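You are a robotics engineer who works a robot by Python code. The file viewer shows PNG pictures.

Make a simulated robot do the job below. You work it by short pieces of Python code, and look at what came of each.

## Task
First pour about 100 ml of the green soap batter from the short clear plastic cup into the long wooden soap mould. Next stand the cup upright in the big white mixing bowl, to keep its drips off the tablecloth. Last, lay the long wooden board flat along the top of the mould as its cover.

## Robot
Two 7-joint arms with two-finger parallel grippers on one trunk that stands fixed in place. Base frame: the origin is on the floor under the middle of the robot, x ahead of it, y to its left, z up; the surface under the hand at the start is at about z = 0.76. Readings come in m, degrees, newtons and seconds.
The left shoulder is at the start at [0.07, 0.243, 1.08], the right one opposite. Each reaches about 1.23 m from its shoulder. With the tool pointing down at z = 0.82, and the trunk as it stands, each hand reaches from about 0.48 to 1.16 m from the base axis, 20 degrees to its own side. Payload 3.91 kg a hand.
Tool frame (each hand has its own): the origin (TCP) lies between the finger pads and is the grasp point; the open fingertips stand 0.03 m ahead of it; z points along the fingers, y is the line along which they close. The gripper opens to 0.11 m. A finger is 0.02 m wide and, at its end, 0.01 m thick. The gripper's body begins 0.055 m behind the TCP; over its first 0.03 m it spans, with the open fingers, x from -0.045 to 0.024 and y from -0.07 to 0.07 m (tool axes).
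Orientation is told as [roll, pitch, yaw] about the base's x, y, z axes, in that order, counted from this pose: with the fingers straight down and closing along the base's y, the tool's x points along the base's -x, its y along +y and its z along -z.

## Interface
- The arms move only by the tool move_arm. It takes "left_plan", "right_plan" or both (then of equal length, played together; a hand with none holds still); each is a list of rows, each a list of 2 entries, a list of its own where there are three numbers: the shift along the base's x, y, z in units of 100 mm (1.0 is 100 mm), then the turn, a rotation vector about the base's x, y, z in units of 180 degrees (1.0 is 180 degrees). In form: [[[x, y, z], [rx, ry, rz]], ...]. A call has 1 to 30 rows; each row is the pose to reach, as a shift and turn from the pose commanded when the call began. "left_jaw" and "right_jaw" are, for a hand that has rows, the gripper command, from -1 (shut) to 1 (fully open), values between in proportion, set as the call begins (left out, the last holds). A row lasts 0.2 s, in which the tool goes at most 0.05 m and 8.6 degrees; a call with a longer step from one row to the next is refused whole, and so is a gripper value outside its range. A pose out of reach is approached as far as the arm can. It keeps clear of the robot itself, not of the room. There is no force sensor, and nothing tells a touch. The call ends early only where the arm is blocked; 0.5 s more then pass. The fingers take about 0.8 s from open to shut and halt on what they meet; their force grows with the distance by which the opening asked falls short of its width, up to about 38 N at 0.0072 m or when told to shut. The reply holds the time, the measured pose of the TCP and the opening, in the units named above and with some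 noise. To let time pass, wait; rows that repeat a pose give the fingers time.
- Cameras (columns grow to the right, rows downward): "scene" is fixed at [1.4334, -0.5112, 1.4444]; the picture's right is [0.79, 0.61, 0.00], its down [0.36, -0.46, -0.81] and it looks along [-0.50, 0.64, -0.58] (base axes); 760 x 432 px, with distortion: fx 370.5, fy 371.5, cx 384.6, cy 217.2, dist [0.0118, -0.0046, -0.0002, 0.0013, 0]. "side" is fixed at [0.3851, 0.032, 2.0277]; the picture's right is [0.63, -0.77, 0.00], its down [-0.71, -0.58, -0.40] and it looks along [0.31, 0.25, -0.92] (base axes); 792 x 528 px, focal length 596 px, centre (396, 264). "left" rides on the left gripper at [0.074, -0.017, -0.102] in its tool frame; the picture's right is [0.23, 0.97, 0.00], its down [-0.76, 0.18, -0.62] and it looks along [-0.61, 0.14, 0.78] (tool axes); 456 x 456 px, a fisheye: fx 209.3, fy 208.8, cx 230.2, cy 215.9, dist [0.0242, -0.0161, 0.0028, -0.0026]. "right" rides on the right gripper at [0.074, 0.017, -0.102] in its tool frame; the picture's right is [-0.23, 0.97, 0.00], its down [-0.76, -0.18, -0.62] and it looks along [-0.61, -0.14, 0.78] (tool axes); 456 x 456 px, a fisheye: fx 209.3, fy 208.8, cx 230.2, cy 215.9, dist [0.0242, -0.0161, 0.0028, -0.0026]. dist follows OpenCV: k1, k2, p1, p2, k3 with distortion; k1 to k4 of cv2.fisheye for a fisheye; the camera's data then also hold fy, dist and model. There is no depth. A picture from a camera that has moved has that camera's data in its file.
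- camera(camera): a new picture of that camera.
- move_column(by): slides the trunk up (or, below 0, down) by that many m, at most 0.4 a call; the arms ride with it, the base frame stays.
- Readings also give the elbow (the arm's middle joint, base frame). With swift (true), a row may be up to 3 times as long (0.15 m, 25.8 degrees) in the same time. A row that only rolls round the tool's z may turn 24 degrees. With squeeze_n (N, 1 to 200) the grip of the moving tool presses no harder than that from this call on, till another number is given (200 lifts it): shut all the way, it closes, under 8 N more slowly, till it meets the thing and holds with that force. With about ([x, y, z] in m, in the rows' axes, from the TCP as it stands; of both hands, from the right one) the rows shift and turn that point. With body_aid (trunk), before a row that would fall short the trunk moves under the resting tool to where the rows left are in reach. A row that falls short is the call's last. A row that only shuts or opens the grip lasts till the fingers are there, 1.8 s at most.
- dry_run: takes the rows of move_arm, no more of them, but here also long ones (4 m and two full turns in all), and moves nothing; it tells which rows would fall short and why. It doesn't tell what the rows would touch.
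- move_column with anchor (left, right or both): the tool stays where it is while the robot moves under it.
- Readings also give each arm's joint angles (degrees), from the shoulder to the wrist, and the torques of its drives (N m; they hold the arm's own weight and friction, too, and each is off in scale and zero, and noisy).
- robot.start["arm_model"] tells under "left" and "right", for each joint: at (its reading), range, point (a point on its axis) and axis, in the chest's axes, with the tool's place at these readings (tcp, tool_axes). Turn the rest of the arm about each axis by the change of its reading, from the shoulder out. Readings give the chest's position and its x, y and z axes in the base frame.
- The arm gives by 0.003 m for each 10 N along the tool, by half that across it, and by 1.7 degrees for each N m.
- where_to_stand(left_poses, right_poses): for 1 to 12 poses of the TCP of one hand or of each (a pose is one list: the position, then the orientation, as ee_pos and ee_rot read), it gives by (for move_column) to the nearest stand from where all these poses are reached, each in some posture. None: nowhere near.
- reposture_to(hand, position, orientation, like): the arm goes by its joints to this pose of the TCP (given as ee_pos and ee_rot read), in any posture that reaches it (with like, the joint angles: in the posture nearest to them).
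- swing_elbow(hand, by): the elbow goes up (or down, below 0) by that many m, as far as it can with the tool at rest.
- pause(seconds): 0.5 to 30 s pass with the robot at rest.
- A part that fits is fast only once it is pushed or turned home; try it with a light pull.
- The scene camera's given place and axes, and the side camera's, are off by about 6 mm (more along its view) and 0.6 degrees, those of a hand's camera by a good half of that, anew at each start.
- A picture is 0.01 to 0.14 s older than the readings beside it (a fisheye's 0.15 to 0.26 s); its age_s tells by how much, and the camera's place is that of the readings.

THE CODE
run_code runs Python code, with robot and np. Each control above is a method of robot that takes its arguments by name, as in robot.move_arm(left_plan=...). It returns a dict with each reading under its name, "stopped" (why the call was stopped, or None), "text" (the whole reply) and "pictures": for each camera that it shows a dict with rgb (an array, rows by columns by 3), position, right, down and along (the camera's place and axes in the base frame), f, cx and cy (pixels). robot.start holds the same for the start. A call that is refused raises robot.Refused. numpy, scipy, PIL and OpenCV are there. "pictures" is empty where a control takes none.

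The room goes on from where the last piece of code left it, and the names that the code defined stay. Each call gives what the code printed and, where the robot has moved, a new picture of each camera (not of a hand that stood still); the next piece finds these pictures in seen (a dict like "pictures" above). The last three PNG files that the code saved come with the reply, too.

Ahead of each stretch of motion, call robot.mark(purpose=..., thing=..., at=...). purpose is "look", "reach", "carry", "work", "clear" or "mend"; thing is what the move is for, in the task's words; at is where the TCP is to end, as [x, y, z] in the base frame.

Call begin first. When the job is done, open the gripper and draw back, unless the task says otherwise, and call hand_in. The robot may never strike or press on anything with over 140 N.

Request:
begin()

```text
The code runs in /workdir/runs/start0.
time_s: 0.0
left_ee_pos: [0.6971, 0.5827, 1.1818]
left_ee_rot: [0.0, 0.1, 0.0]
left_width: 0.1099
left_joint angles: [109.9, 70.8, -82.1, 94.4, 98.9, -115.6, 26.0]
left_joint torques: [31.91, -12.74, 17.87, -0.84, -0.04, 0.25, -0.12]
left_elbow: [0.2693, 0.7425, 1.1561]
right_ee_pos: [0.7776, -0.0178, 1.0839]
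right_ee_rot: [-0.2, 0.0, 0.0]
right_width: 0.11
right_joint angles: [86.6, 24.0, -63.1, 95.0, 88.4, -115.4, 69.8]
right_joint torques: [68.05, -2.72, 19.32, -5.47, -0.39, -0.12, 0.32]
right_elbow: [0.5786, -0.4329, 1.0663]
trunk travel left (down, up): [-0.525, 0.415]
chest position: [0.0114, 0.0026, 1.0808]
chest axes: [[1.0, -0.0002, -0.0095], [0.0002, 1.0, -0.0034], [0.0095, 0.0034, 0.9999]]
at 0 s; pictures: scene, right, left, side
```

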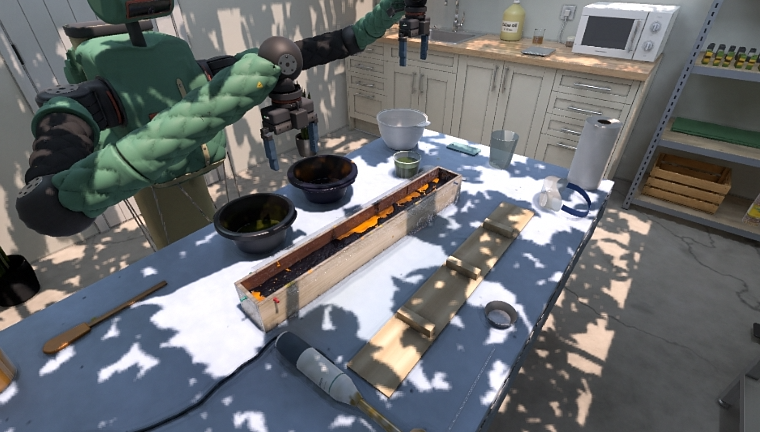

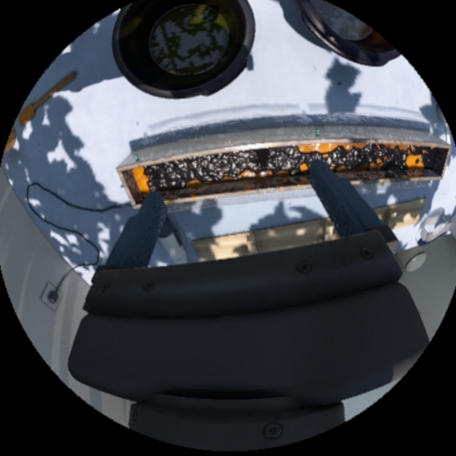

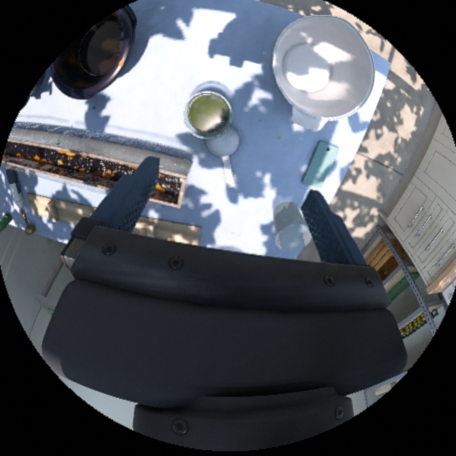

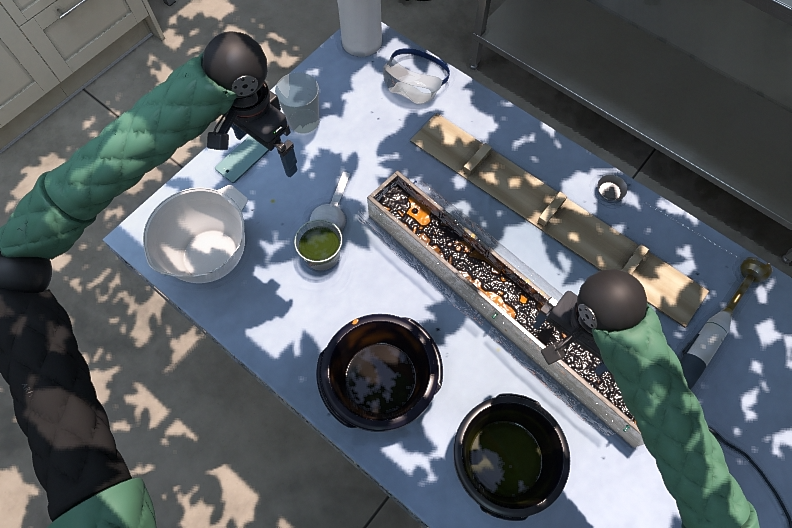

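```python
import numpy as np, cv2
from PIL import Image
print(robot.start.keys())
P0=robot.start['pictures']
for k,v in P0.items():
    print(k,{a:(b if a!='rgb' else b.shape) for a,b in v.items()})
print(robot.start['arm_model'])
def crop(p,box,s,name):
    im=Image.fromarray(p['rgb']).crop(box)
    im=im.resize((im.width*s,im.height*s),Image.BICUBIC)
    im.save(name)
crop(P0['side'],(130,140,430,320),4,'a.png')
crop(P0['scene'],(340,90,560,230),5,'b.png')
crop(P0['left'],(130,0,400,230),4,'c.png')
```

```text
dict_keys(['stopped', 'text', 'time_s', 'left_ee_pos', 'left_ee_rot', 'left_width', 'left_joint angles', 'left_joint torques', 'left_elbow', 'right_ee_pos', 'right_ee_rot', 'right_width', 'right_joint angles', 'right_joint torques', 'right_elbow', 'trunk travel left (down, up)', 'chest position', 'chest axes', 'pictures', 'arm_model'])
scene {'position': array([ 1.4334, -0.5112,  1.4444]), 'right': array([0.7898, 0.6133, 0.    ]), 'down': array([ 0.3563, -0.4588, -0.814 ]), 'along': array([-0.4992,  0.6429, -0.5809]), 'f': 370.5, 'cx': 384.6, 'cy': 217.2, 'fy': 371.5, 'dist': array([ 0.0118, -0.0046, -0.0002,  0.0013,  0.    ]), 'model': 'radial', 'age_s': 0.122, 'rgb': (432, 760, 3)}
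right {'position': array([7.0520e-01, 4.0000e-04, 1.1867e+00]), 'right': array([ 0.2281,  0.9736, -0.0018]), 'down': array([ 0.762 , -0.1774,  0.6228]), 'along': array([ 0.6061, -0.1435, -0.7823]), 'f': 209.3, 'cx': 230.2, 'cy': 215.9, 'fy': 208.8, 'dist': array([ 0.0242, -0.0161,  0.0028, -0.0026]), 'model': 'fisheye', 'age_s': 0.254, 'rgb': (456, 456, 3)}
left {'position': array([0.6238, 0.5631, 1.2831]), 'right': array([-2.295e-01,  9.733e-01, -3.000e-04]), 'down': array([0.7616, 0.1798, 0.6226]), 'along': array([ 0.606 ,  0.1427, -0.7826]), 'f': 209.3, 'cx': 230.2, 'cy': 215.9, 'fy': 208.8, 'dist': array([ 0.0242, -0.0161,  0.0028, -0.0026]), 'model': 'fisheye', 'age_s': 0.237, 'rgb': (456, 456, 3)}
side {'position': array([0.3851, 0.032 , 2.0277]), 'right': array([ 0.6348, -0.7727,  0.    ]), 'down': array([-0.7095, -0.5829, -0.396 ]), 'along': array([ 0.306 ,  0.2514, -0.9182]), 'f': 596.5, 'cx': 396.0, 'cy': 264.0, 'age_s': 0.138, 'rgb': (528, 792, 3)}
{'left': {'at': [109.86, 70.82, -82.06, 94.4, 98.9, -115.59, 26.01], 'range': [[-66.0, 170.0], [-23.0, 147.0], [-147.0, 147.0], [2.0, 144.0], [-164.0, 164.0], [-115.0, 115.0], [-172.0, 172.0]], 'point': [[0.0597, 0.1522, 0.0018], [0.0597, 0.2388, 0.0021], [0.1096, 0.392, 0.0213], [0.257, 0.7372, 0.0827], [0.3989, 0.7076, 0.1593], [0.6714, 0.5724, 0.31], [0.6724, 0.5727, 0.255]], 'axis': [[0.0, -1.0, -0.0034], [-0.3486, -0.0032, 0.9373], [-0.3079, -0.9441, -0.1178], [0.4675, -0.0423, -0.883], [-0.8026, 0.3984, -0.444], [-0.4384, -0.8987, -0.0138], [-0.0181, -0.0065, 0.9998]], 'slides': [False, False, False, False, False, False, False], 'tcp': [0.6748, 0.5736, 0.12], 'tool_axes': [[-0.9998, 0.0, -0.0181], [-0.0001, 1.0, 0.0065], [0.0181, 0.0065, -0.9998]]}, 'right': {'at': [86.55, 23.97, -63.09, 95.04, 88.42, -115.4,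 69.84], 'range': [[-66.0, 170.0], [-23.0, 147.0], [-147.0, 147.0], [2.0, 144.0], [-164.0, 164.0], [-115.0, 115.0], [-172.0, 172.0]], 'point': [[0.0597, -0.1596, 0.0008], [0.0597, -0.2462, 0.0005], [0.2078, -0.3121, -0.0073], [0.5675, -0.4356, -0.0091], [0.6509, -0.3129, 0.0607], [0.7538, -0.0258, 0.2097], [0.7548, -0.0255, 0.1547]], 'axis': [[0.0, -1.0, -0.0034], [-0.0507, 0.0034, -0.9987], [0.9126, -0.4061, -0.0477], [-0.1385, -0.4167, 0.8984], [0.303, 0.8458, 0.439], [0.9387, -0.3444, 0.0157], [0.0186, 0.0052, -0.9998]], 'slides': [False, False, False, False, False, False, False], 'tcp': [0.7573, -0.0248, 0.0198], 'tool_axes': [[-0.9998, -0.0002, -0.0186], [-0.0003, 1.0, 0.0052], [0.0186, 0.0052, -0.9998]]}}
at 0 s; pictures: a.png, b.png, c.png
```

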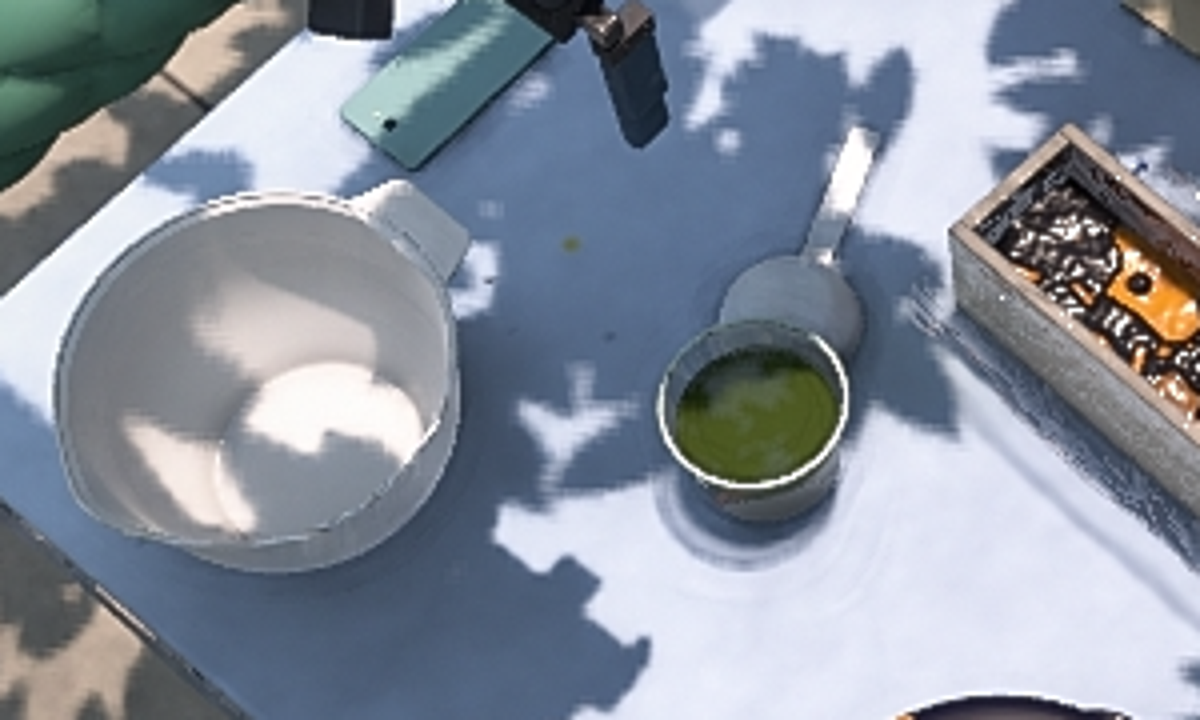

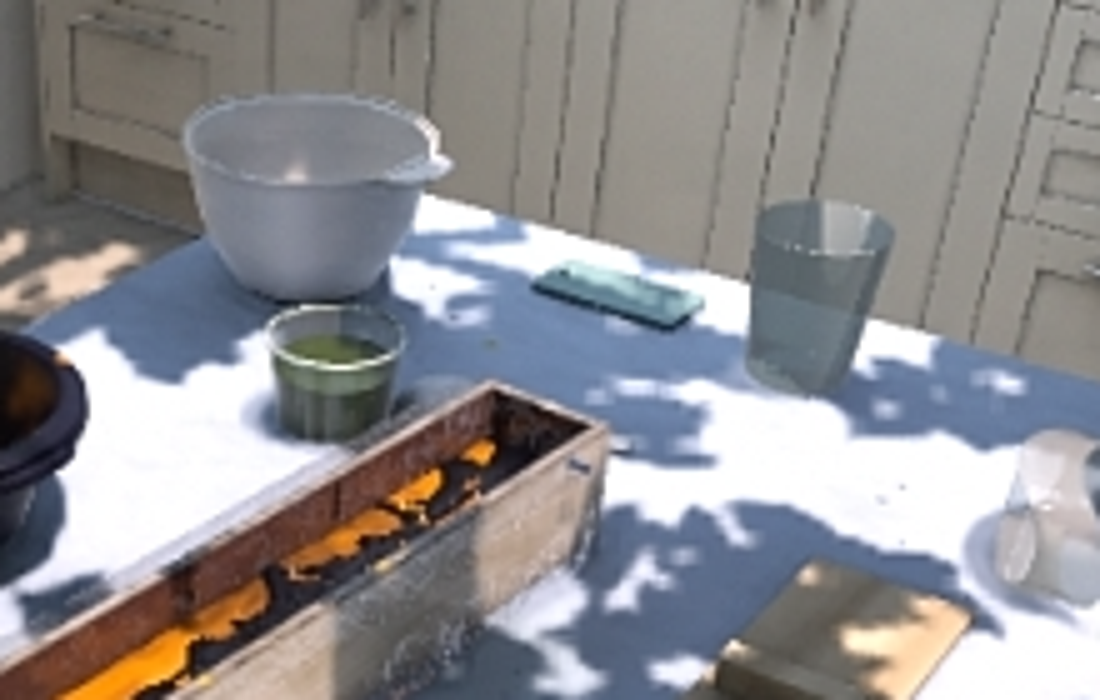

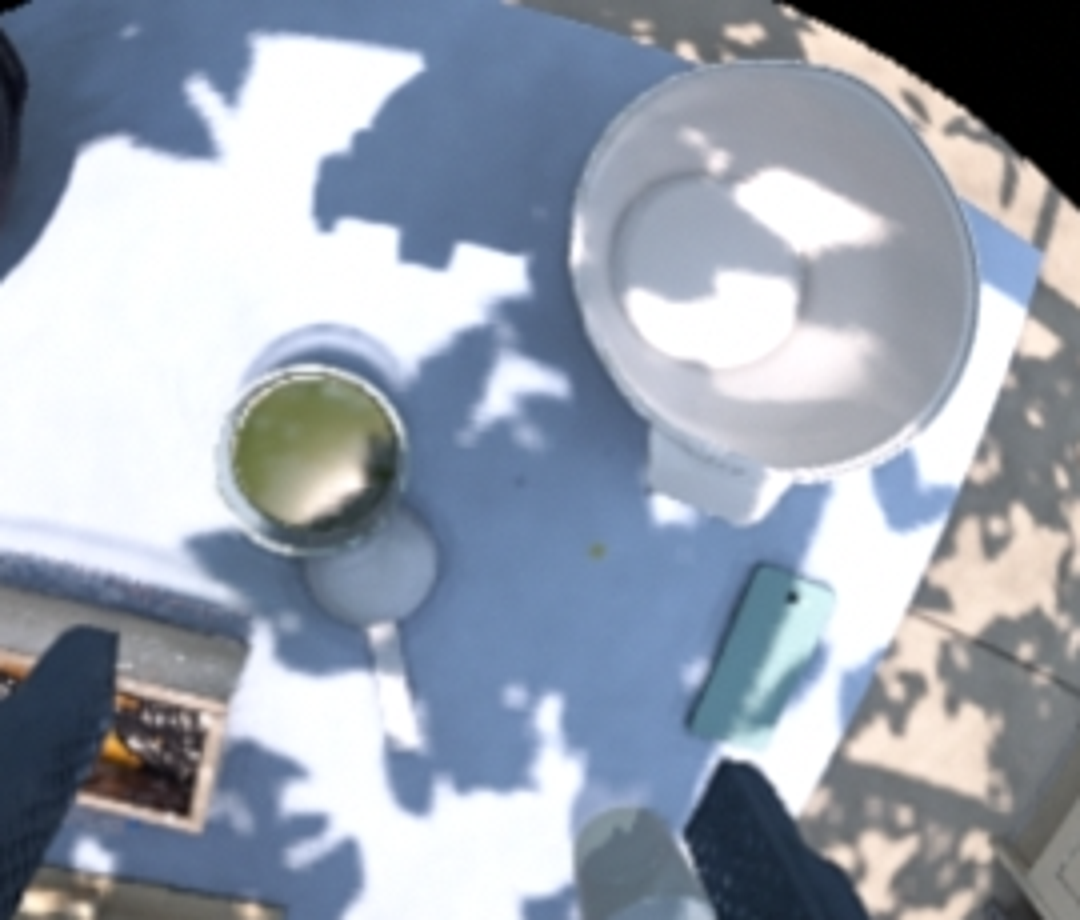

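```python
from scipy.spatial.transform import Rotation as Rot
from scipy.optimize import least_squares
def camR(p): return np.array([p['right'],p['down'],p['along']])
def proj(p,X):
    X=np.atleast_2d(np.array(X,float)); c=(X-p['position'])@camR(p).T
    fy=p.get('fy',p['f']); m=p.get('model')
    if m=='fisheye':
        r=np.hypot(c[:,0],c[:,1]); th=np.arctan2(r,c[:,2]); k=p['dist']
        td=th*(1+k[0]*th**2+k[1]*th**4+k[2]*th**6+k[3]*th**8)
        x=c[:,0]/np.maximum(r,1e-9)*td; y=c[:,1]/np.maximum(r,1e-9)*td
    else:
        x=c[:,0]/c[:,2]; y=c[:,1]/c[:,2]
        if m=='radial':
            k1,k2,p1,p2,k3=p['dist']; r2=x*x+y*y; d=1+k1*r2+k2*r2**2+k3*r2**3
            x,y=x*d+2*p1*x*y+p2*(r2+2*x*x), y*d+p1*(r2+2*y*y)+2*p2*x*y
    return np.stack([p['f']*x+p['cx'],fy*y+p['cy']],1)
def ray(p,uv):
    fy=p.get('fy',p['f']); m=p.get('model')
    x=(uv[0]-p['cx'])/p['f']; y=(uv[1]-p['cy'])/fy
    if m=='fisheye':
        td=np.hypot(x,y); th=td; k=p['dist']
        for i in range(30): th=td/(1+k[0]*th**2+k[1]*th**4+k[2]*th**6+k[3]*th**8)
        d=np.array([x/td*np.sin(th),y/td*np.sin(th),np.cos(th)])
    else:
        if m=='radial':
            K=np.array([[p['f'],0,p['cx']],[0,fy,p['cy']],[0,0,1]])
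            x,y=cv2.undistortPoints(np.array([[uv]],float),K,np.array(p['dist']))[0,0]
        d=np.array([x,y,1.]); d/=np.linalg.norm(d)
    return d@camR(p)
def onz(p,uv,z):
    d=ray(p,uv); return p['position']+d*(z-p['position'][2])/d[2]
def tri(obs):
    A=np.zeros((3,3)); b=np.zeros(3)
    for p,uv in obs:
        d=ray(p,uv); M=np.eye(3)-np.outer(d,d); A+=M; b+=M@p['position']
    X=np.linalg.solve(A,b)
    return X,[np.round(proj(p,X)[0]-uv,1) for p,uv in obs]
def avg(cam,n=8):
    ps=[robot.camera(camera=cam)['pictures'][cam] for i in range(n)]
    p=dict(ps[0]); p['rgb']=np.mean([q['rgb'].astype(float) for q in ps],0).round().astype(np.uint8)
    for k in ['position','right','down','along']: p[k]=np.mean([q[k] for q in ps],0)
    return p
def gridcrop(p,box,s,name,step=10,pts=None,lines=None,gamma=1.0,grid=True):
    im=p['rgb'][box[1]:box[3],box[0]:box[2]]
    if gamma!=1: im=(255*(im/255.)**gamma).astype(np.uint8)
    im=cv2.resize(im,None,fx=s,fy=s,interpolation=cv2.INTER_CUBIC).copy()
    T=lambda u,v:(int(round((u-box[0]+0.5)*s-0.5)),int(round((v-box[1]+0.5)*s-0.5)))
    if grid:
        for u in range((box[0]//step+1)*step,box[2],step):
            x=T(u,0)[0]; cv2.line(im,(x,0),(x,8),(255,255,0),1); cv2.putText(im,str(u),(x-12,20),0,0.38,(255,255,0),1)
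        for v in range((box[1]//step+1)*step,box[3],step):
            y=T(0,v)[1]; cv2.line(im,(0,y),(8,y),(255,255,0),1); cv2.putText(im,str(v),(10,y+4),0,0.38,(255,255,0),1)
    if pts is not None:
        for u,v in pts: cv2.circle(im,T(u,v),1,(255,0,0),-1)
    if lines is not None:
        for L in lines:
            cv2.polylines(im,[np.array([T(u,v) for u,v in L],np.int32)],False,(255,0,0),1)
    Image.fromarray(im).save(name)
A={c:avg(c,6) for c in ['side','scene','left','right']}
gridcrop(A['side'],(340,90,740,470),3,'a.png',20)
gridcrop(A['scene'],(220,150,560,410),4,'b.png',20)
gridcrop(A['right'],(100,100,456,290),4,'c.png',20)
```

```text
at 0 s; pictures: a.png, b.png, c.png
```

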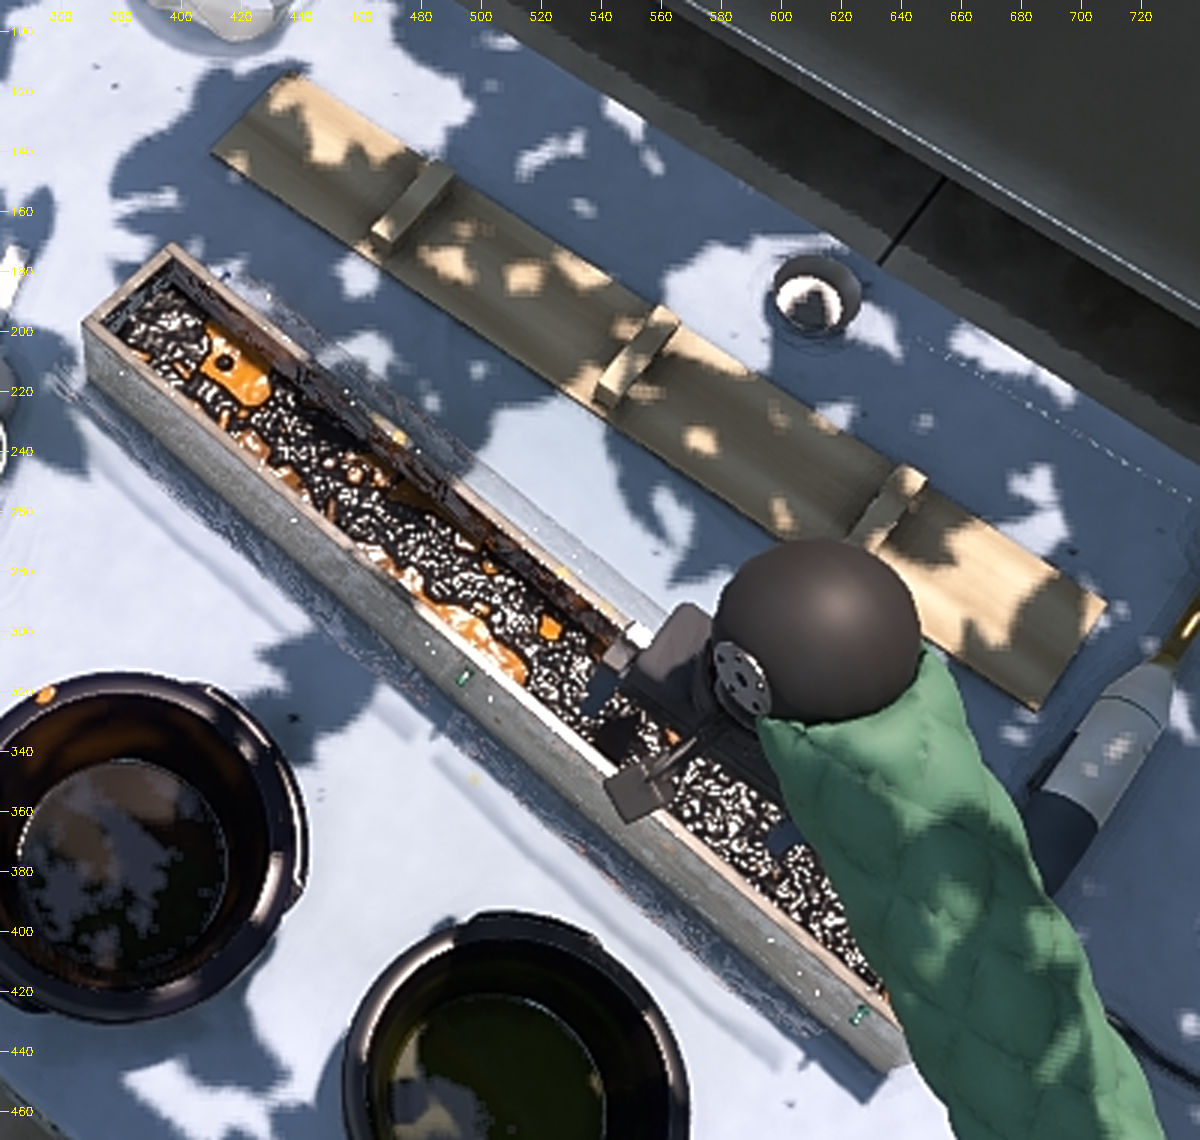

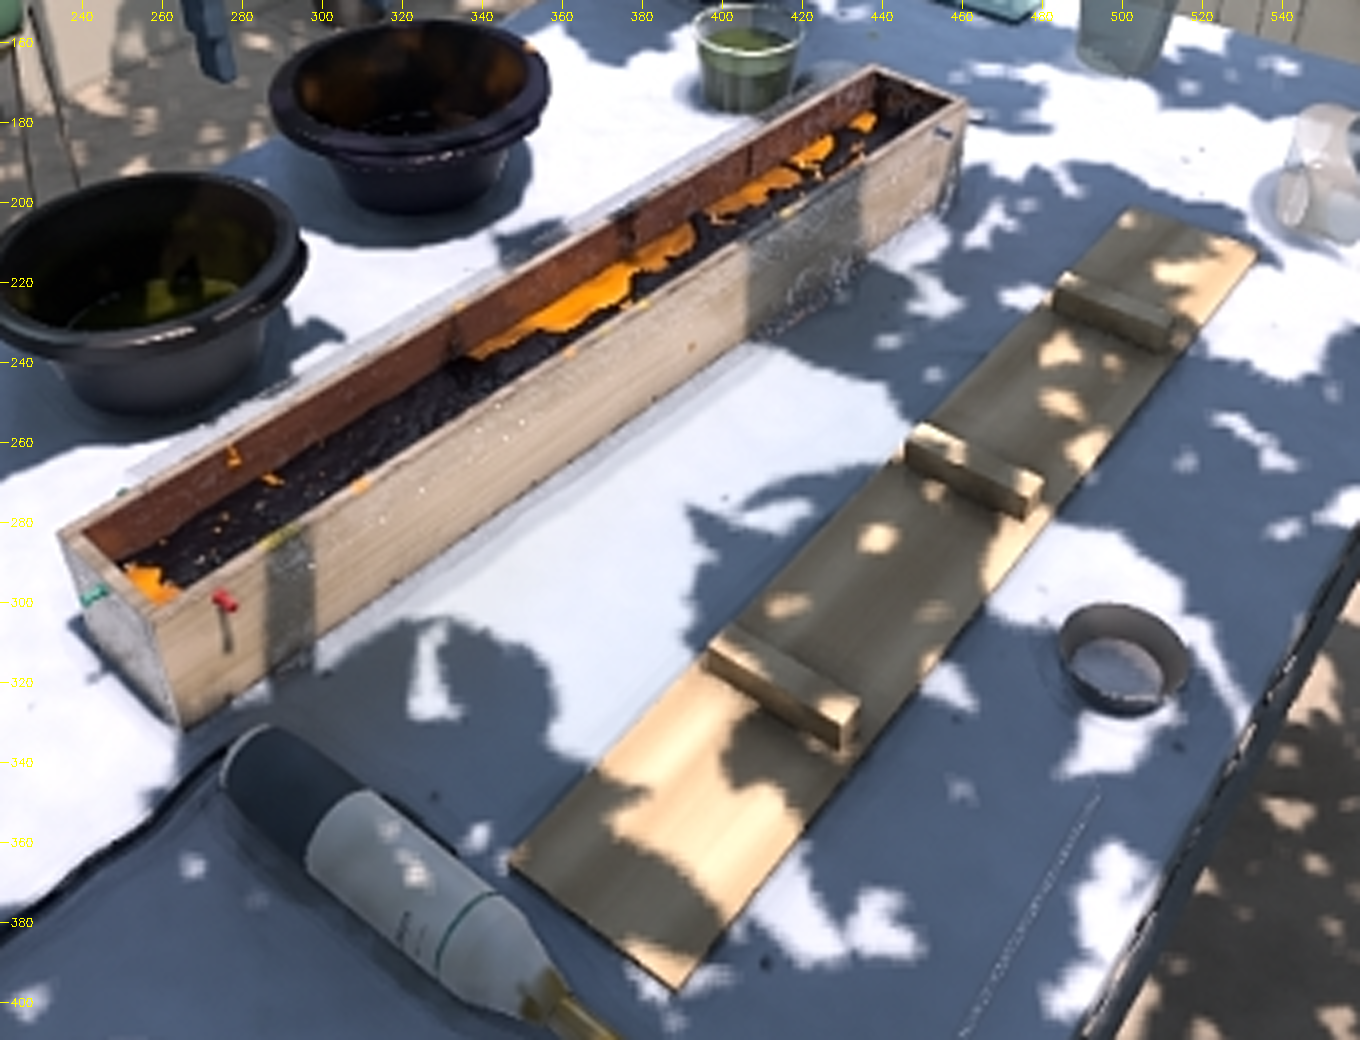

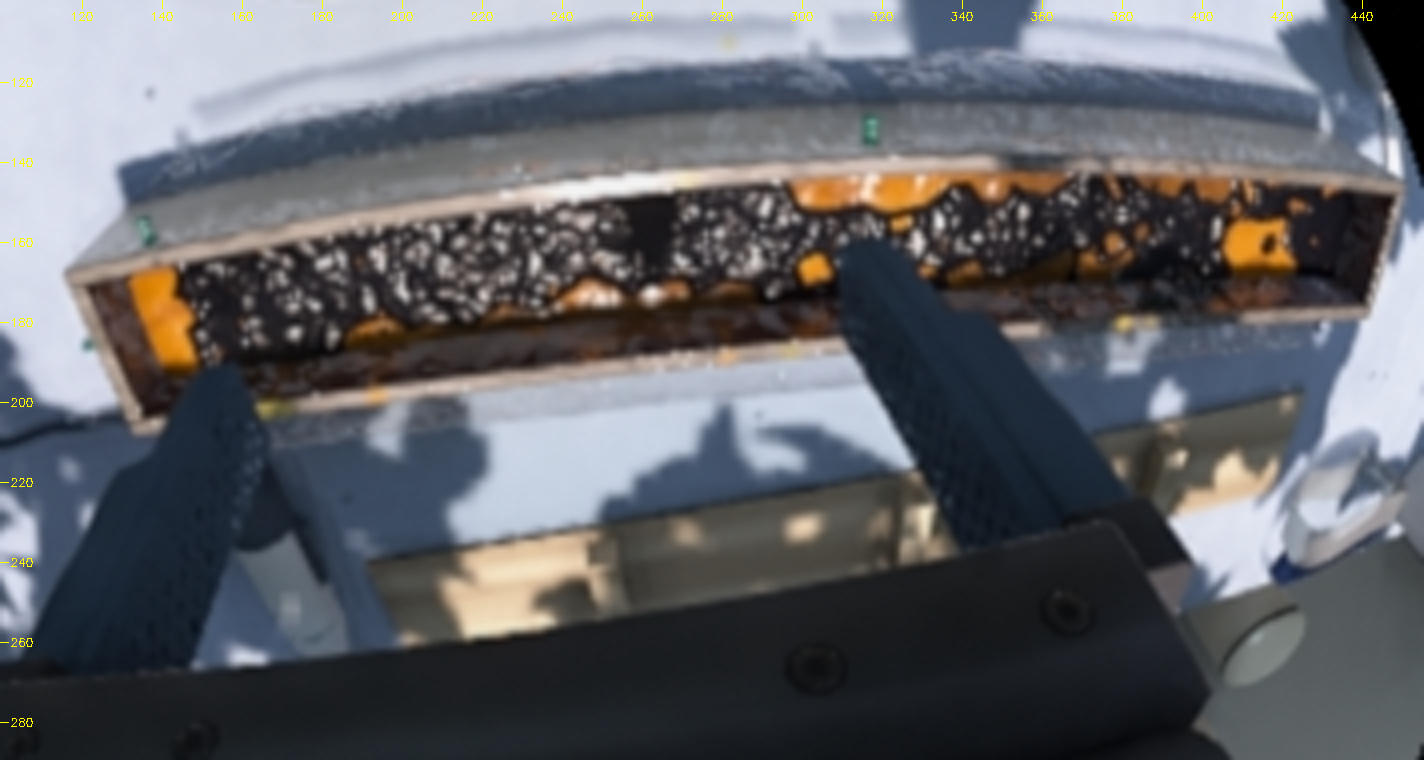

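```python
gridcrop(A['left'],(0,60,260,270),5,'a.png',20)
gridcrop(A['side'],(280,160,400,290),9,'b.png',10)
gridcrop(A['scene'],(370,100,470,190),11,'c.png',10)
```

```text
at 0 s; pictures: a.png, b.png, c.png
```

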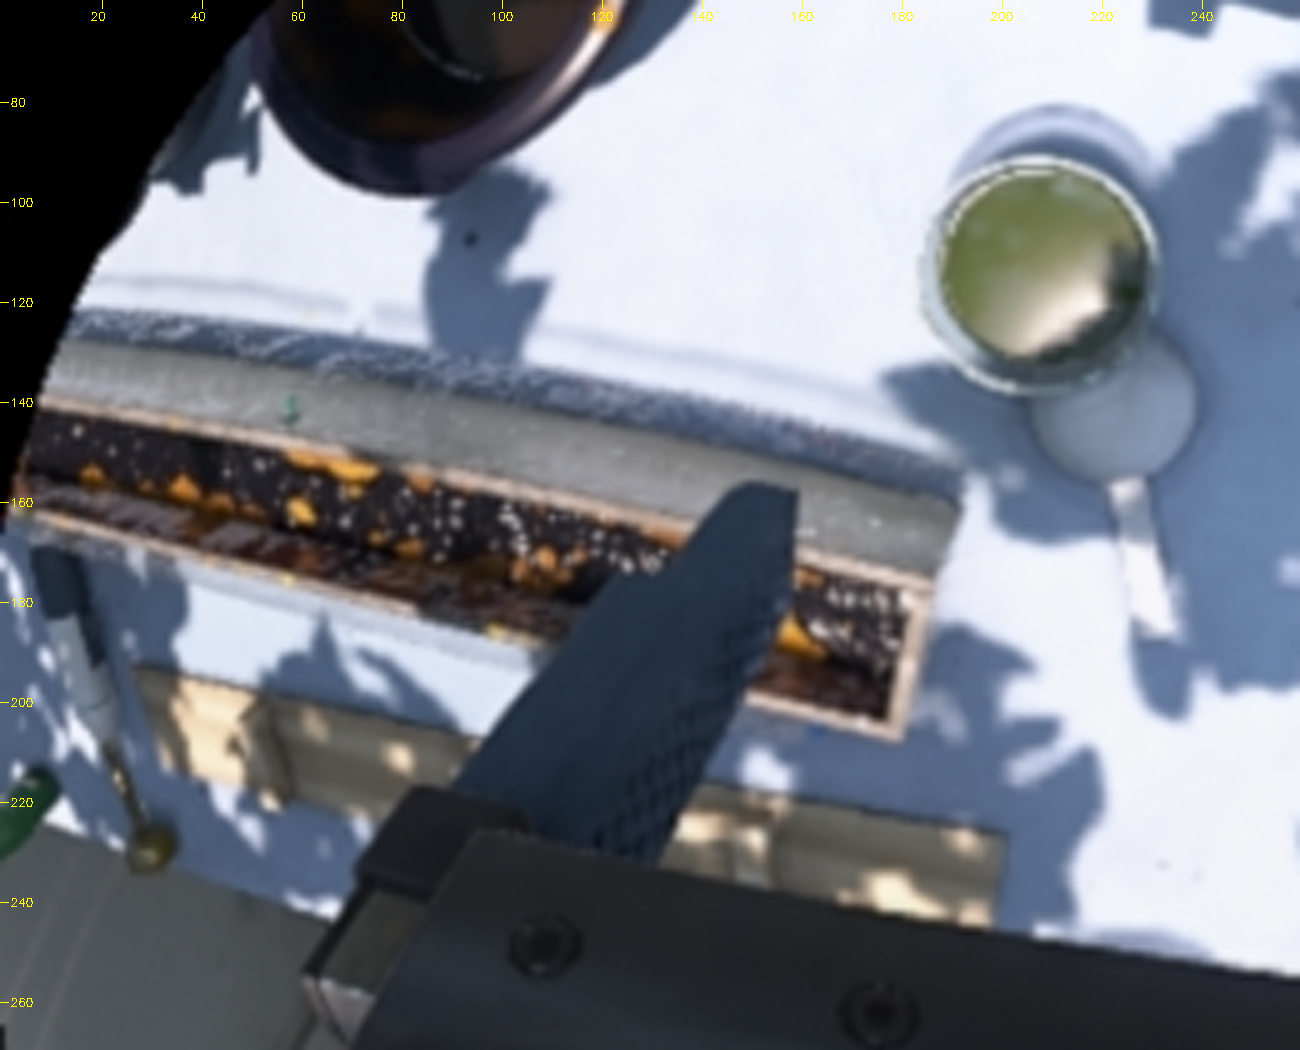

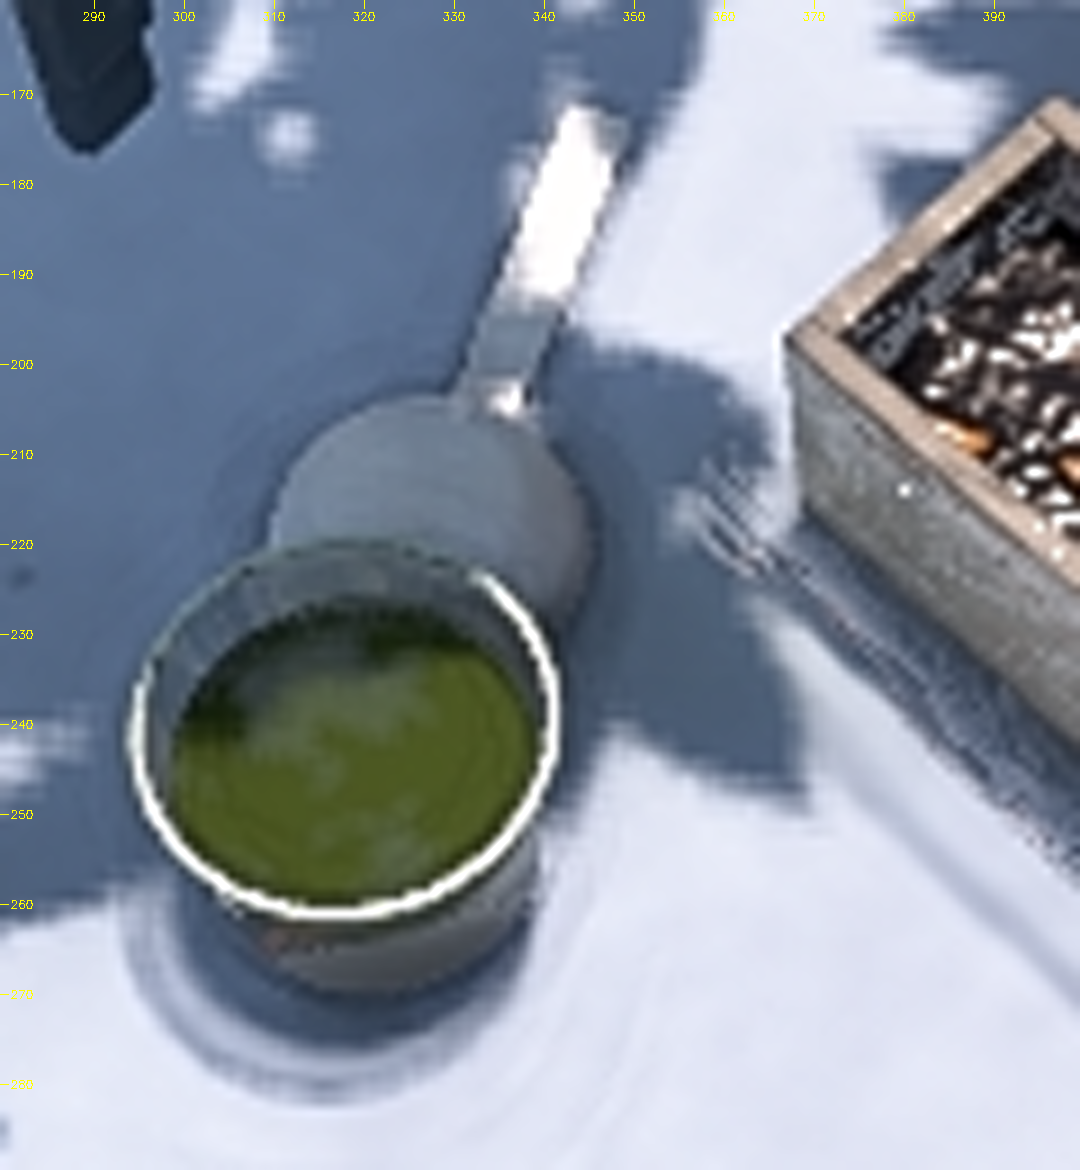

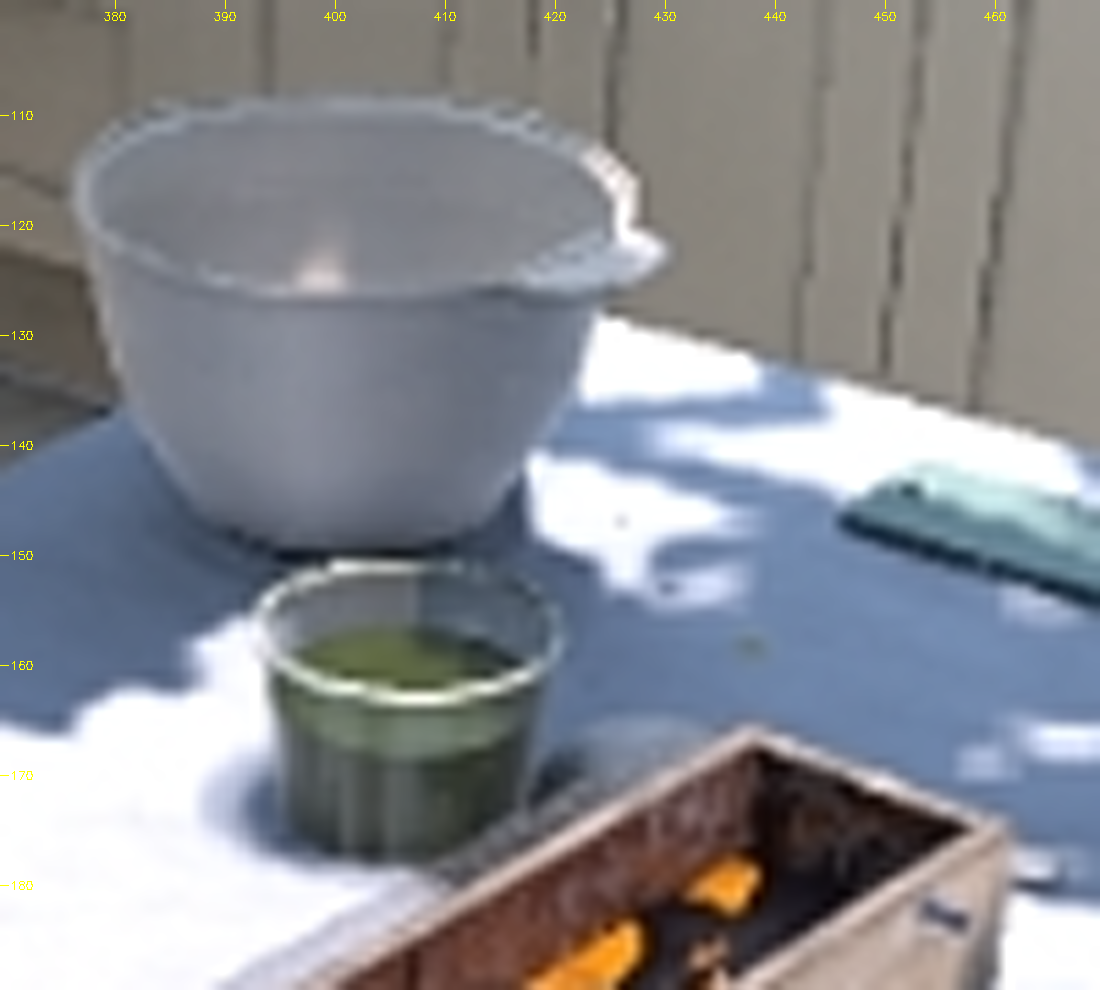

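```python
def U(box,s): return lambda x,y:np.array([box[0]+(x+0.5)/s-0.5,box[1]+(y+0.5)/s-0.5])
s1=U((340,90),3); c1=U((220,150),4); r1=U((100,100),4); l1=U((0,60),5); s2=U((280,160),9); c2=U((370,100),11); s0=U((130,140),4); l0=U((130,0),4); c0=U((340,90),5)
ties={
 'mNL':{'side':s2(785,337),'scene':c2(752,728),'right':r1(1403,184),'left':l1(937,581)},
 'mFL':{'side':s2(1057,96),'scene':c2(1008,826),'right':r1(1367,316),'left':l1(903,741)},
 'mNR':{'scene':c1(58,532),'right':r1(65,272)},
 'mFR':{'scene':c1(158,611),'right':r1(135,436)},
 'bNL':{'side':s1(211,151),'scene':c1(1130,205),'right':r1(1302,392),'left':l1(1008,834)},
 'bFL':{'side':s1(290,70),'scene':c1(1259,255)},
 'bFR':{'side':s1(1107,603),'scene':c1(680,988)},
 'bNR':{'side':s1(1037,709),'scene':c1(510,864),'right':r1(368,563),'left':l1(133,665)},
 'pinM':{'side':s1(463,678),'right':r1(871,129),'left':l1(291,409)},
 'pinR':{'side':s1(858,1016),'right':r1(145,230)},
 'ysp':{'side':s1(473,778),'right':r1(728,42)},
 'dsp':{'side':s1(790,1104),'right':r1(151,93)},
 'dsp2':{'side':s1(293,718),'left':l1(471,239)},
 'gsp':{'side':s0(571,244),'left':l0(597,550),'scene':c2(752,646)},
 'dsp3':{'side':s1(1073,551),'scene':c1(766,964)},
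 'dsp4':{'side':s0(610,337),'left':l0(520,481),'scene':c2(668,587)},
 'phone':{'side':s0(390,124),'left':l0(792,597),'scene':c2(910,489)},
 'mNLb':{'side':s2(803,520),'left':l1(966,503)},
}
for k,v in ties.items():
    X,e=tri([(A[c],uv) for c,uv in v.items()]); print(k,X.round(4),e)
cams=['side','scene','left','right']
def adj(p,d):
    q=dict(p); R=Rot.from_rotvec(d[3:]).as_matrix()
    q['position']=p['position']+d[:3]
    for k in ['right','down','along']: q[k]=R@p[k]
    return q
names=list(ties)
X0=np.array([tri([(A[c],uv) for c,uv in ties[k].items()])[0] for k in names])
tabs=['ysp','dsp','dsp2','gsp','dsp3','dsp4']
def res(x):
    D=x[:24].reshape(4,6); X=x[24:-1].reshape(-1,3); zt=x[-1]; r=[]
    C={c:adj(A[c],D[i]) for i,c in enumerate(cams)}
    for k,Xk in zip(names,X):
        for c,uv in ties[k].items(): r+=list((proj(C[c],Xk)[0]-uv)/0.5)
        if k in tabs: r.append((Xk[2]-zt)/0.0005)
    g=lambda n:X[names.index(n)]
    for a in ['mFL','mNR','mFR']: r.append((g(a)[2]-g('mNL')[2])/0.0005)
    for a in ['bFL','bNR','bFR']: r.append((g(a)[2]-g('bNL')[2])/0.0005)
    for i,c in enumerate(cams):
        s=1 if i<2 else 0.55
        r+=list(D[i,:3]/(0.005*s))+list(D[i,3:]/np.radians(0.45*s))
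    return np.array(r)
sol=least_squares(res,np.r_[np.zeros(24),X0.ravel(),0.76],x_scale=0.01)
D=sol.x[:24].reshape(4,6); XX=dict(zip(names,sol.x[24:-1].reshape(-1,3)))
print('cost',sol.cost,'zt',sol.x[-1]); print(np.c_[D[:,:3]*1000,np.degrees(D[:,3:])].round(2))
B={c:adj(A[c],D[i]) for i,c in enumerate(cams)}
for k in names: print(k,XX[k].round(4),[np.round(proj(B[c],XX[k])[0]-uv,1).tolist() for c,uv in ties[k].items()])
```

```text
mNL [0.8702 0.5153 0.8436] [array([ 0.4, -2. ]), array([-0.2, -1.2]), array([-1.9, -2.1]), array([-0. ,  0.5])]
mFL [0.9669 0.5068 0.845 ] [array([ 0.1, -1.6]), array([ 0.3, -1.2]), array([-1.6, -1.7]), array([-0.5, -0. ])]
mNR [ 0.8033 -0.2519  0.8431] [array([-0.7, -0.1]), array([0.7, 0.2])]
mFR [ 0.9008 -0.257   0.8499] [array([-1.2,  0. ]), array([1. , 0.3])]
bNL [1.0994 0.5723 0.7586] [array([ 0.1, -1.3]), array([ 0.4, -0.8]), array([-0.8, -2. ]), array([-0.7,  0.6])]
bFL [1.2098 0.5728 0.751 ] [array([0. , 0.1]), array([ 0.1, -0.1])]
bFR [ 1.2092 -0.2101  0.7591] [array([-0.3, -0.8]), array([-0.9,  0.4])]
bNR [ 1.1024 -0.2102  0.758 ] [array([ 0. , -1.2]), array([-0.1,  0.2]), array([-0.1,  0.3]), array([-0.1, -0.7])]
pinM [0.8265 0.128  0.832 ] [array([-0.3, -2.1]), array([-1.4, -0.7]), array([-0.3, -0.6])]
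pinR [ 0.799  -0.2086  0.8306] [array([-0. , -0.2]), array([-0.2, -0.1])]
ysp [0.7891 0.0802 0.7768] [array([ 0.5, -1.1]), array([-0.5, -1.2])]
dsp [ 0.746  -0.2187  0.7489] [array([-0.5, -0.1]), array([-0.3,  0.4])]
dsp2 [0.7478 0.21   0.7544] [array([ 0.4, -0.6]), array([ 0.1, -0.5])]
gsp [0.7509 0.7252 0.7474] [array([-0.2, -0.5]), array([0. , 0.4]), array([-0.5,  0.2])]
dsp3 [ 1.2338 -0.1716  0.754 ] [array([-0. , -0.3]), array([-0.3,  0.1])]
dsp4 [0.723  0.6621 0.777 ] [array([-1.3, -7.2]), array([1.2, 4.3]), array([-6.4,  2.6])]
phone [0.7376 0.8679 0.7563] [array([-0.6, -0.5]), array([-0.4,  0.3]), array([-0.4,  0.2])]
mNLb [0.8689 0.5137 0.7438] [array([ 0.4, -1. ]), array([-0. , -0.9])]
cost 197.6672863087408 zt 0.7581335484092212
[[ 2.11e+00  4.20e+00  1.65e+00 -1.00e-01  3.00e-02 -4.00e-02]
 [-4.73e+00 -4.00e-02  1.26e+01 -1.30e-01 -9.00e-01  5.20e-01]
 [ 7.30e-01 -2.20e-01 -1.54e+00 -0.00e+00 -1.00e-02 -3.30e-01]
 [ 6.00e-02 -1.04e+00 -2.77e+00 -3.80e-01  9.00e-02  4.10e-01]]
mNL [0.8674 0.5132 0.8449] [[0.4, 0.2], [0.9, -1.4], [-0.1, -0.3], [-0.2, -0.2]]
mFL [0.9644 0.5054 0.8449] [[-0.1, 0.5], [1.3, -0.7], [-0.3, 0.0], [-0.2, -0.5]]
mNR [ 0.8039 -0.2559  0.8443] [[0.2, -0.9], [-0.6, 0.6]]
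mFR [ 0.9005 -0.2602  0.8456] [[-0.1, 1.1], [0.7, -1.0]]
bNL [1.0966 0.5709 0.7585] [[-0.1, 0.6], [0.8, 0.2], [0.2, -0.3], [-0.1, 0.1]]
bFL [1.2065 0.5706 0.7585] [[0.1, 0.3], [0.4, -0.4]]
bFR [ 1.2106 -0.2092  0.7587] [[-0.5, -0.4], [-0.4, 0.4]]
bNR [ 1.1019 -0.2107  0.7583] [[0.1, 0.2], [0.0, -0.4], [-0.2, 0.5], [0.2, 0.3]]
pinM [0.826  0.1272 0.8304] [[-0.0, -0.2], [-0.1, -0.0], [-0.1, -0.2]]
pinR [ 0.7982 -0.206   0.8375] [[-0.0, 0.0], [0.0, 0.1]]
ysp [0.794  0.0813 0.7581] [[0.1, 0.3], [0.3, 0.1]]
dsp [ 0.7456 -0.2163  0.7581] [[-0.1, 0.0], [-0.1, 0.1]]
dsp2 [0.747  0.2116 0.7581] [[-0.1, -0.1], [-0.2, 0.0]]
gsp [0.7489 0.7192 0.7577] [[0.2, 0.3], [-0.4, 0.0], [0.6, -2.1]]
dsp3 [ 1.2349 -0.1712  0.7578] [[0.7, -0.3], [-0.1, -0.6]]
dsp4 [0.7202 0.6621 0.759 ] [[-0.8, -1.8], [1.1, 1.3], [-5.2, 5.9]]
phone [0.7373 0.8638 0.7598] [[-0.0, 0.6], [-0.2, -0.3], [1.4, -0.7]]
mNLb [0.8674 0.5129 0.7492] [[0.2, -0.4], [0.0, -0.5]]
at 0 s; pictures: none, as the robot has not moved
```

```python
del ties['dsp4']; tabs.remove('dsp4')
names=list(ties)
X0=np.array([tri([(A[c],uv) for c,uv in ties[k].items()])[0] for k in names])
sol=least_squares(res,np.r_[np.zeros(24),X0.ravel(),0.76],x_scale=0.01)
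D=sol.x[:24].reshape(4,6); XX=dict(zip(names,sol.x[24:-1].reshape(-1,3)))
print('cost',sol.cost,'zt',sol.x[-1]); print(np.c_[D[:,:3]*1000,np.degrees(D[:,3:])].round(2))
B={c:adj(A[c],D[i]) for i,c in enumerate(cams)}
for k in names: print(k,XX[k].round(4),[np.round(proj(B[c],XX[k])[0]-uv,1).tolist() for c,uv in ties[k].items()])
def circ(c,r,n=120):
    t=np.linspace(0,2*np.pi,n); return np.c_[c[0]+r*np.cos(t),c[1]+r*np.sin(t),np.full(n,c[2])]
def fitcirc(obs,x0,fix={}):
    def rs(x):
        x=x.copy()
        for k,v in fix.items(): x[k]=v
        r=[]
        for p,uvs in obs:
            for uv in uvs:
                X=onz(p,uv,x[2]); d=X[:2]-x[:2]; Y=np.r_[x[:2]+d/np.linalg.norm(d)*x[3],x[2]]
                t=np.array([-d[1],d[0],0])/np.linalg.norm(d)*1e-3
                a,b=proj(p,[Y,Y+t]); tt=(b-a)/np.linalg.norm(b-a); r.append((uv-a)@np.array([-tt[1],tt[0]]))
        return np.array(r)
    s=least_squares(rs,np.array(x0,float),x_scale=0.01); x=s.x
    for k,v in fix.items(): x[k]=v
    return x,s.fun
rim=[(B['side'],[s2(*p) for p in [(136,745),(165,830),(240,897),(335,914),(440,890),(520,820),(553,720),(530,625),(480,573),(350,538),(240,570),(160,655)]]),
(B['scene'],[c2(*p) for p in [(259,620),(285,668),(350,692),(415,698),(490,688),(545,660),(558,625),(520,585),(400,566),(340,567),(290,585)]]),
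(B['left'],[l1(*p) for p in [(1035,163),(965,190),(926,270),(950,350),(1025,390),(1100,372),(1155,270),(1125,200),(1080,170)]])]
x,f=fitcirc(rim,[0.72,0.5,0.83,0.045]); print('rim',x.round(4),f.round(1)); cupRim=x
lev=[(B['side'],[s2(*p) for p in [(173,770),(195,690),(260,630),(360,603),(450,622),(510,670),(538,745),(400,935),(330,940)]]),
(B['scene'],[c2(*p) for p in [(300,650),(350,630),(400,626),(470,635),(520,660),(400,757),(330,745),(480,750),(280,700),(535,700)]]),
(B['left'],[l1(*p) for p in [(940,275),(965,330),(1030,360),(1100,340),(1146,270),(975,200),(1040,175)]])]
x,f=fitcirc(lev,[0.72,0.5,0.81,0.04]); print('level',x.round(4),f.round(1)); cupLev=x
```

```text
cost 18.652362491775765 zt 0.7580596107222638
[[ 2.19  1.81  0.08  0.12  0.02 -0.07]
 [-0.48 -0.51  4.01  0.2   0.06  0.14]
 [ 0.06 -0.34  0.57  0.13 -0.06 -0.34]
 [-0.58 -0.05 -1.81 -0.15  0.06  0.37]]
mNL [0.8668 0.5146 0.8493] [[0.2, -0.3], [-0.3, -0.4], [0.2, -0.2], [-0.2, 0.2]]
mFL [0.9638 0.5067 0.8493] [[-0.2, 0.0], [0.2, -0.1], [-0.1, 0.2], [-0.2, -0.2]]
mNR [ 0.8016 -0.2499  0.8489] [[0.2, -0.7], [-0.5, 0.4]]
mFR [ 0.8979 -0.2548  0.85  ] [[-0.2, 0.9], [0.8, -0.8]]
bNL [1.0964 0.5726 0.7616] [[-0.2, 0.3], [0.3, 0.7], [0.0, -0.4], [0.1, 0.2]]
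bFL [1.2061 0.572  0.7615] [[0.2, 0.1], [0.1, -0.4]]
bFR [ 1.2072 -0.2066  0.7617] [[-0.3, -0.2], [-0.2, 0.2]]
bNR [ 1.0988 -0.2072  0.7614] [[0.0, 0.1], [0.1, -0.3], [-0.3, 0.5], [-0.0, 0.1]]
pinM [0.8252 0.1291 0.8328] [[-0.0, -0.3], [-0.2, -0.1], [-0.1, -0.2]]
pinR [ 0.7973 -0.2034  0.8381] [[0.0, -0.0], [-0.0, -0.0]]
ysp [0.7938 0.0839 0.7581] [[0.0, 0.2], [0.2, 0.1]]
dsp [ 0.7451 -0.2136  0.7581] [[-0.1, 0.0], [-0.0, 0.1]]
dsp2 [0.7471 0.2132 0.7581] [[0.1, 0.1], [0.2, 0.0]]
gsp [0.7496 0.7226 0.7581] [[-0.0, 0.2], [0.1, 0.3], [-0.2, 0.3]]
dsp3 [ 1.2316 -0.1685  0.758 ] [[0.3, 0.2], [0.2, -0.3]]
phone [0.7368 0.8621 0.7695] [[-0.1, 0.1], [-0.0, 0.2], [-0.2, 0.1]]
mNLb [0.8668 0.5141 0.7524] [[0.2, -0.4], [0.0, -0.5]]
rim [0.7214 0.5357 0.8298 0.0511] [ 0.2  0.1  0.5  0.1  0.3  0.2  0.2  0.6  0.6  0.3  0.1 -0.2  0.1  0.1
  0.  -0.1 -0.2 -0.2  0.   0.3 -0.1  0.3  0.2  0.1 -0.4 -1.2 -0.4 -0.
 -0.6 -0.5 -0.1  0.1]
level [0.7207 0.5351 0.8068 0.0458] [ 0.   0.5  0.3  0.1  0.2  0.3  0.2  0.9  0.8  0.1  0.5  0.5  0.5  0.3
  0.3  0.3  0.5 -0.6 -0.2  0.2  0.  -0.7 -1.3  0.3 -1.  -1.2]
at 0 s; pictures: none, as the robot has not moved
```

```python
gridcrop(A['side'],(135,175,260,292),9,'a.png',10)
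gridcrop(A['left'],(262,5,385,140),8,'b.png',10)
L=[proj(B['scene'],circ(cupRim,cupRim[3])),proj(B['scene'],circ(cupLev,cupLev[3])),proj(B['scene'],circ([0.721,0.5355,0.757],0.040))]
gridcrop(A['scene'],(385,143,445,185),18,'c.png',10,lines=L)
```

```text
at 0 s; pictures: a.png, b.png, c.png
```

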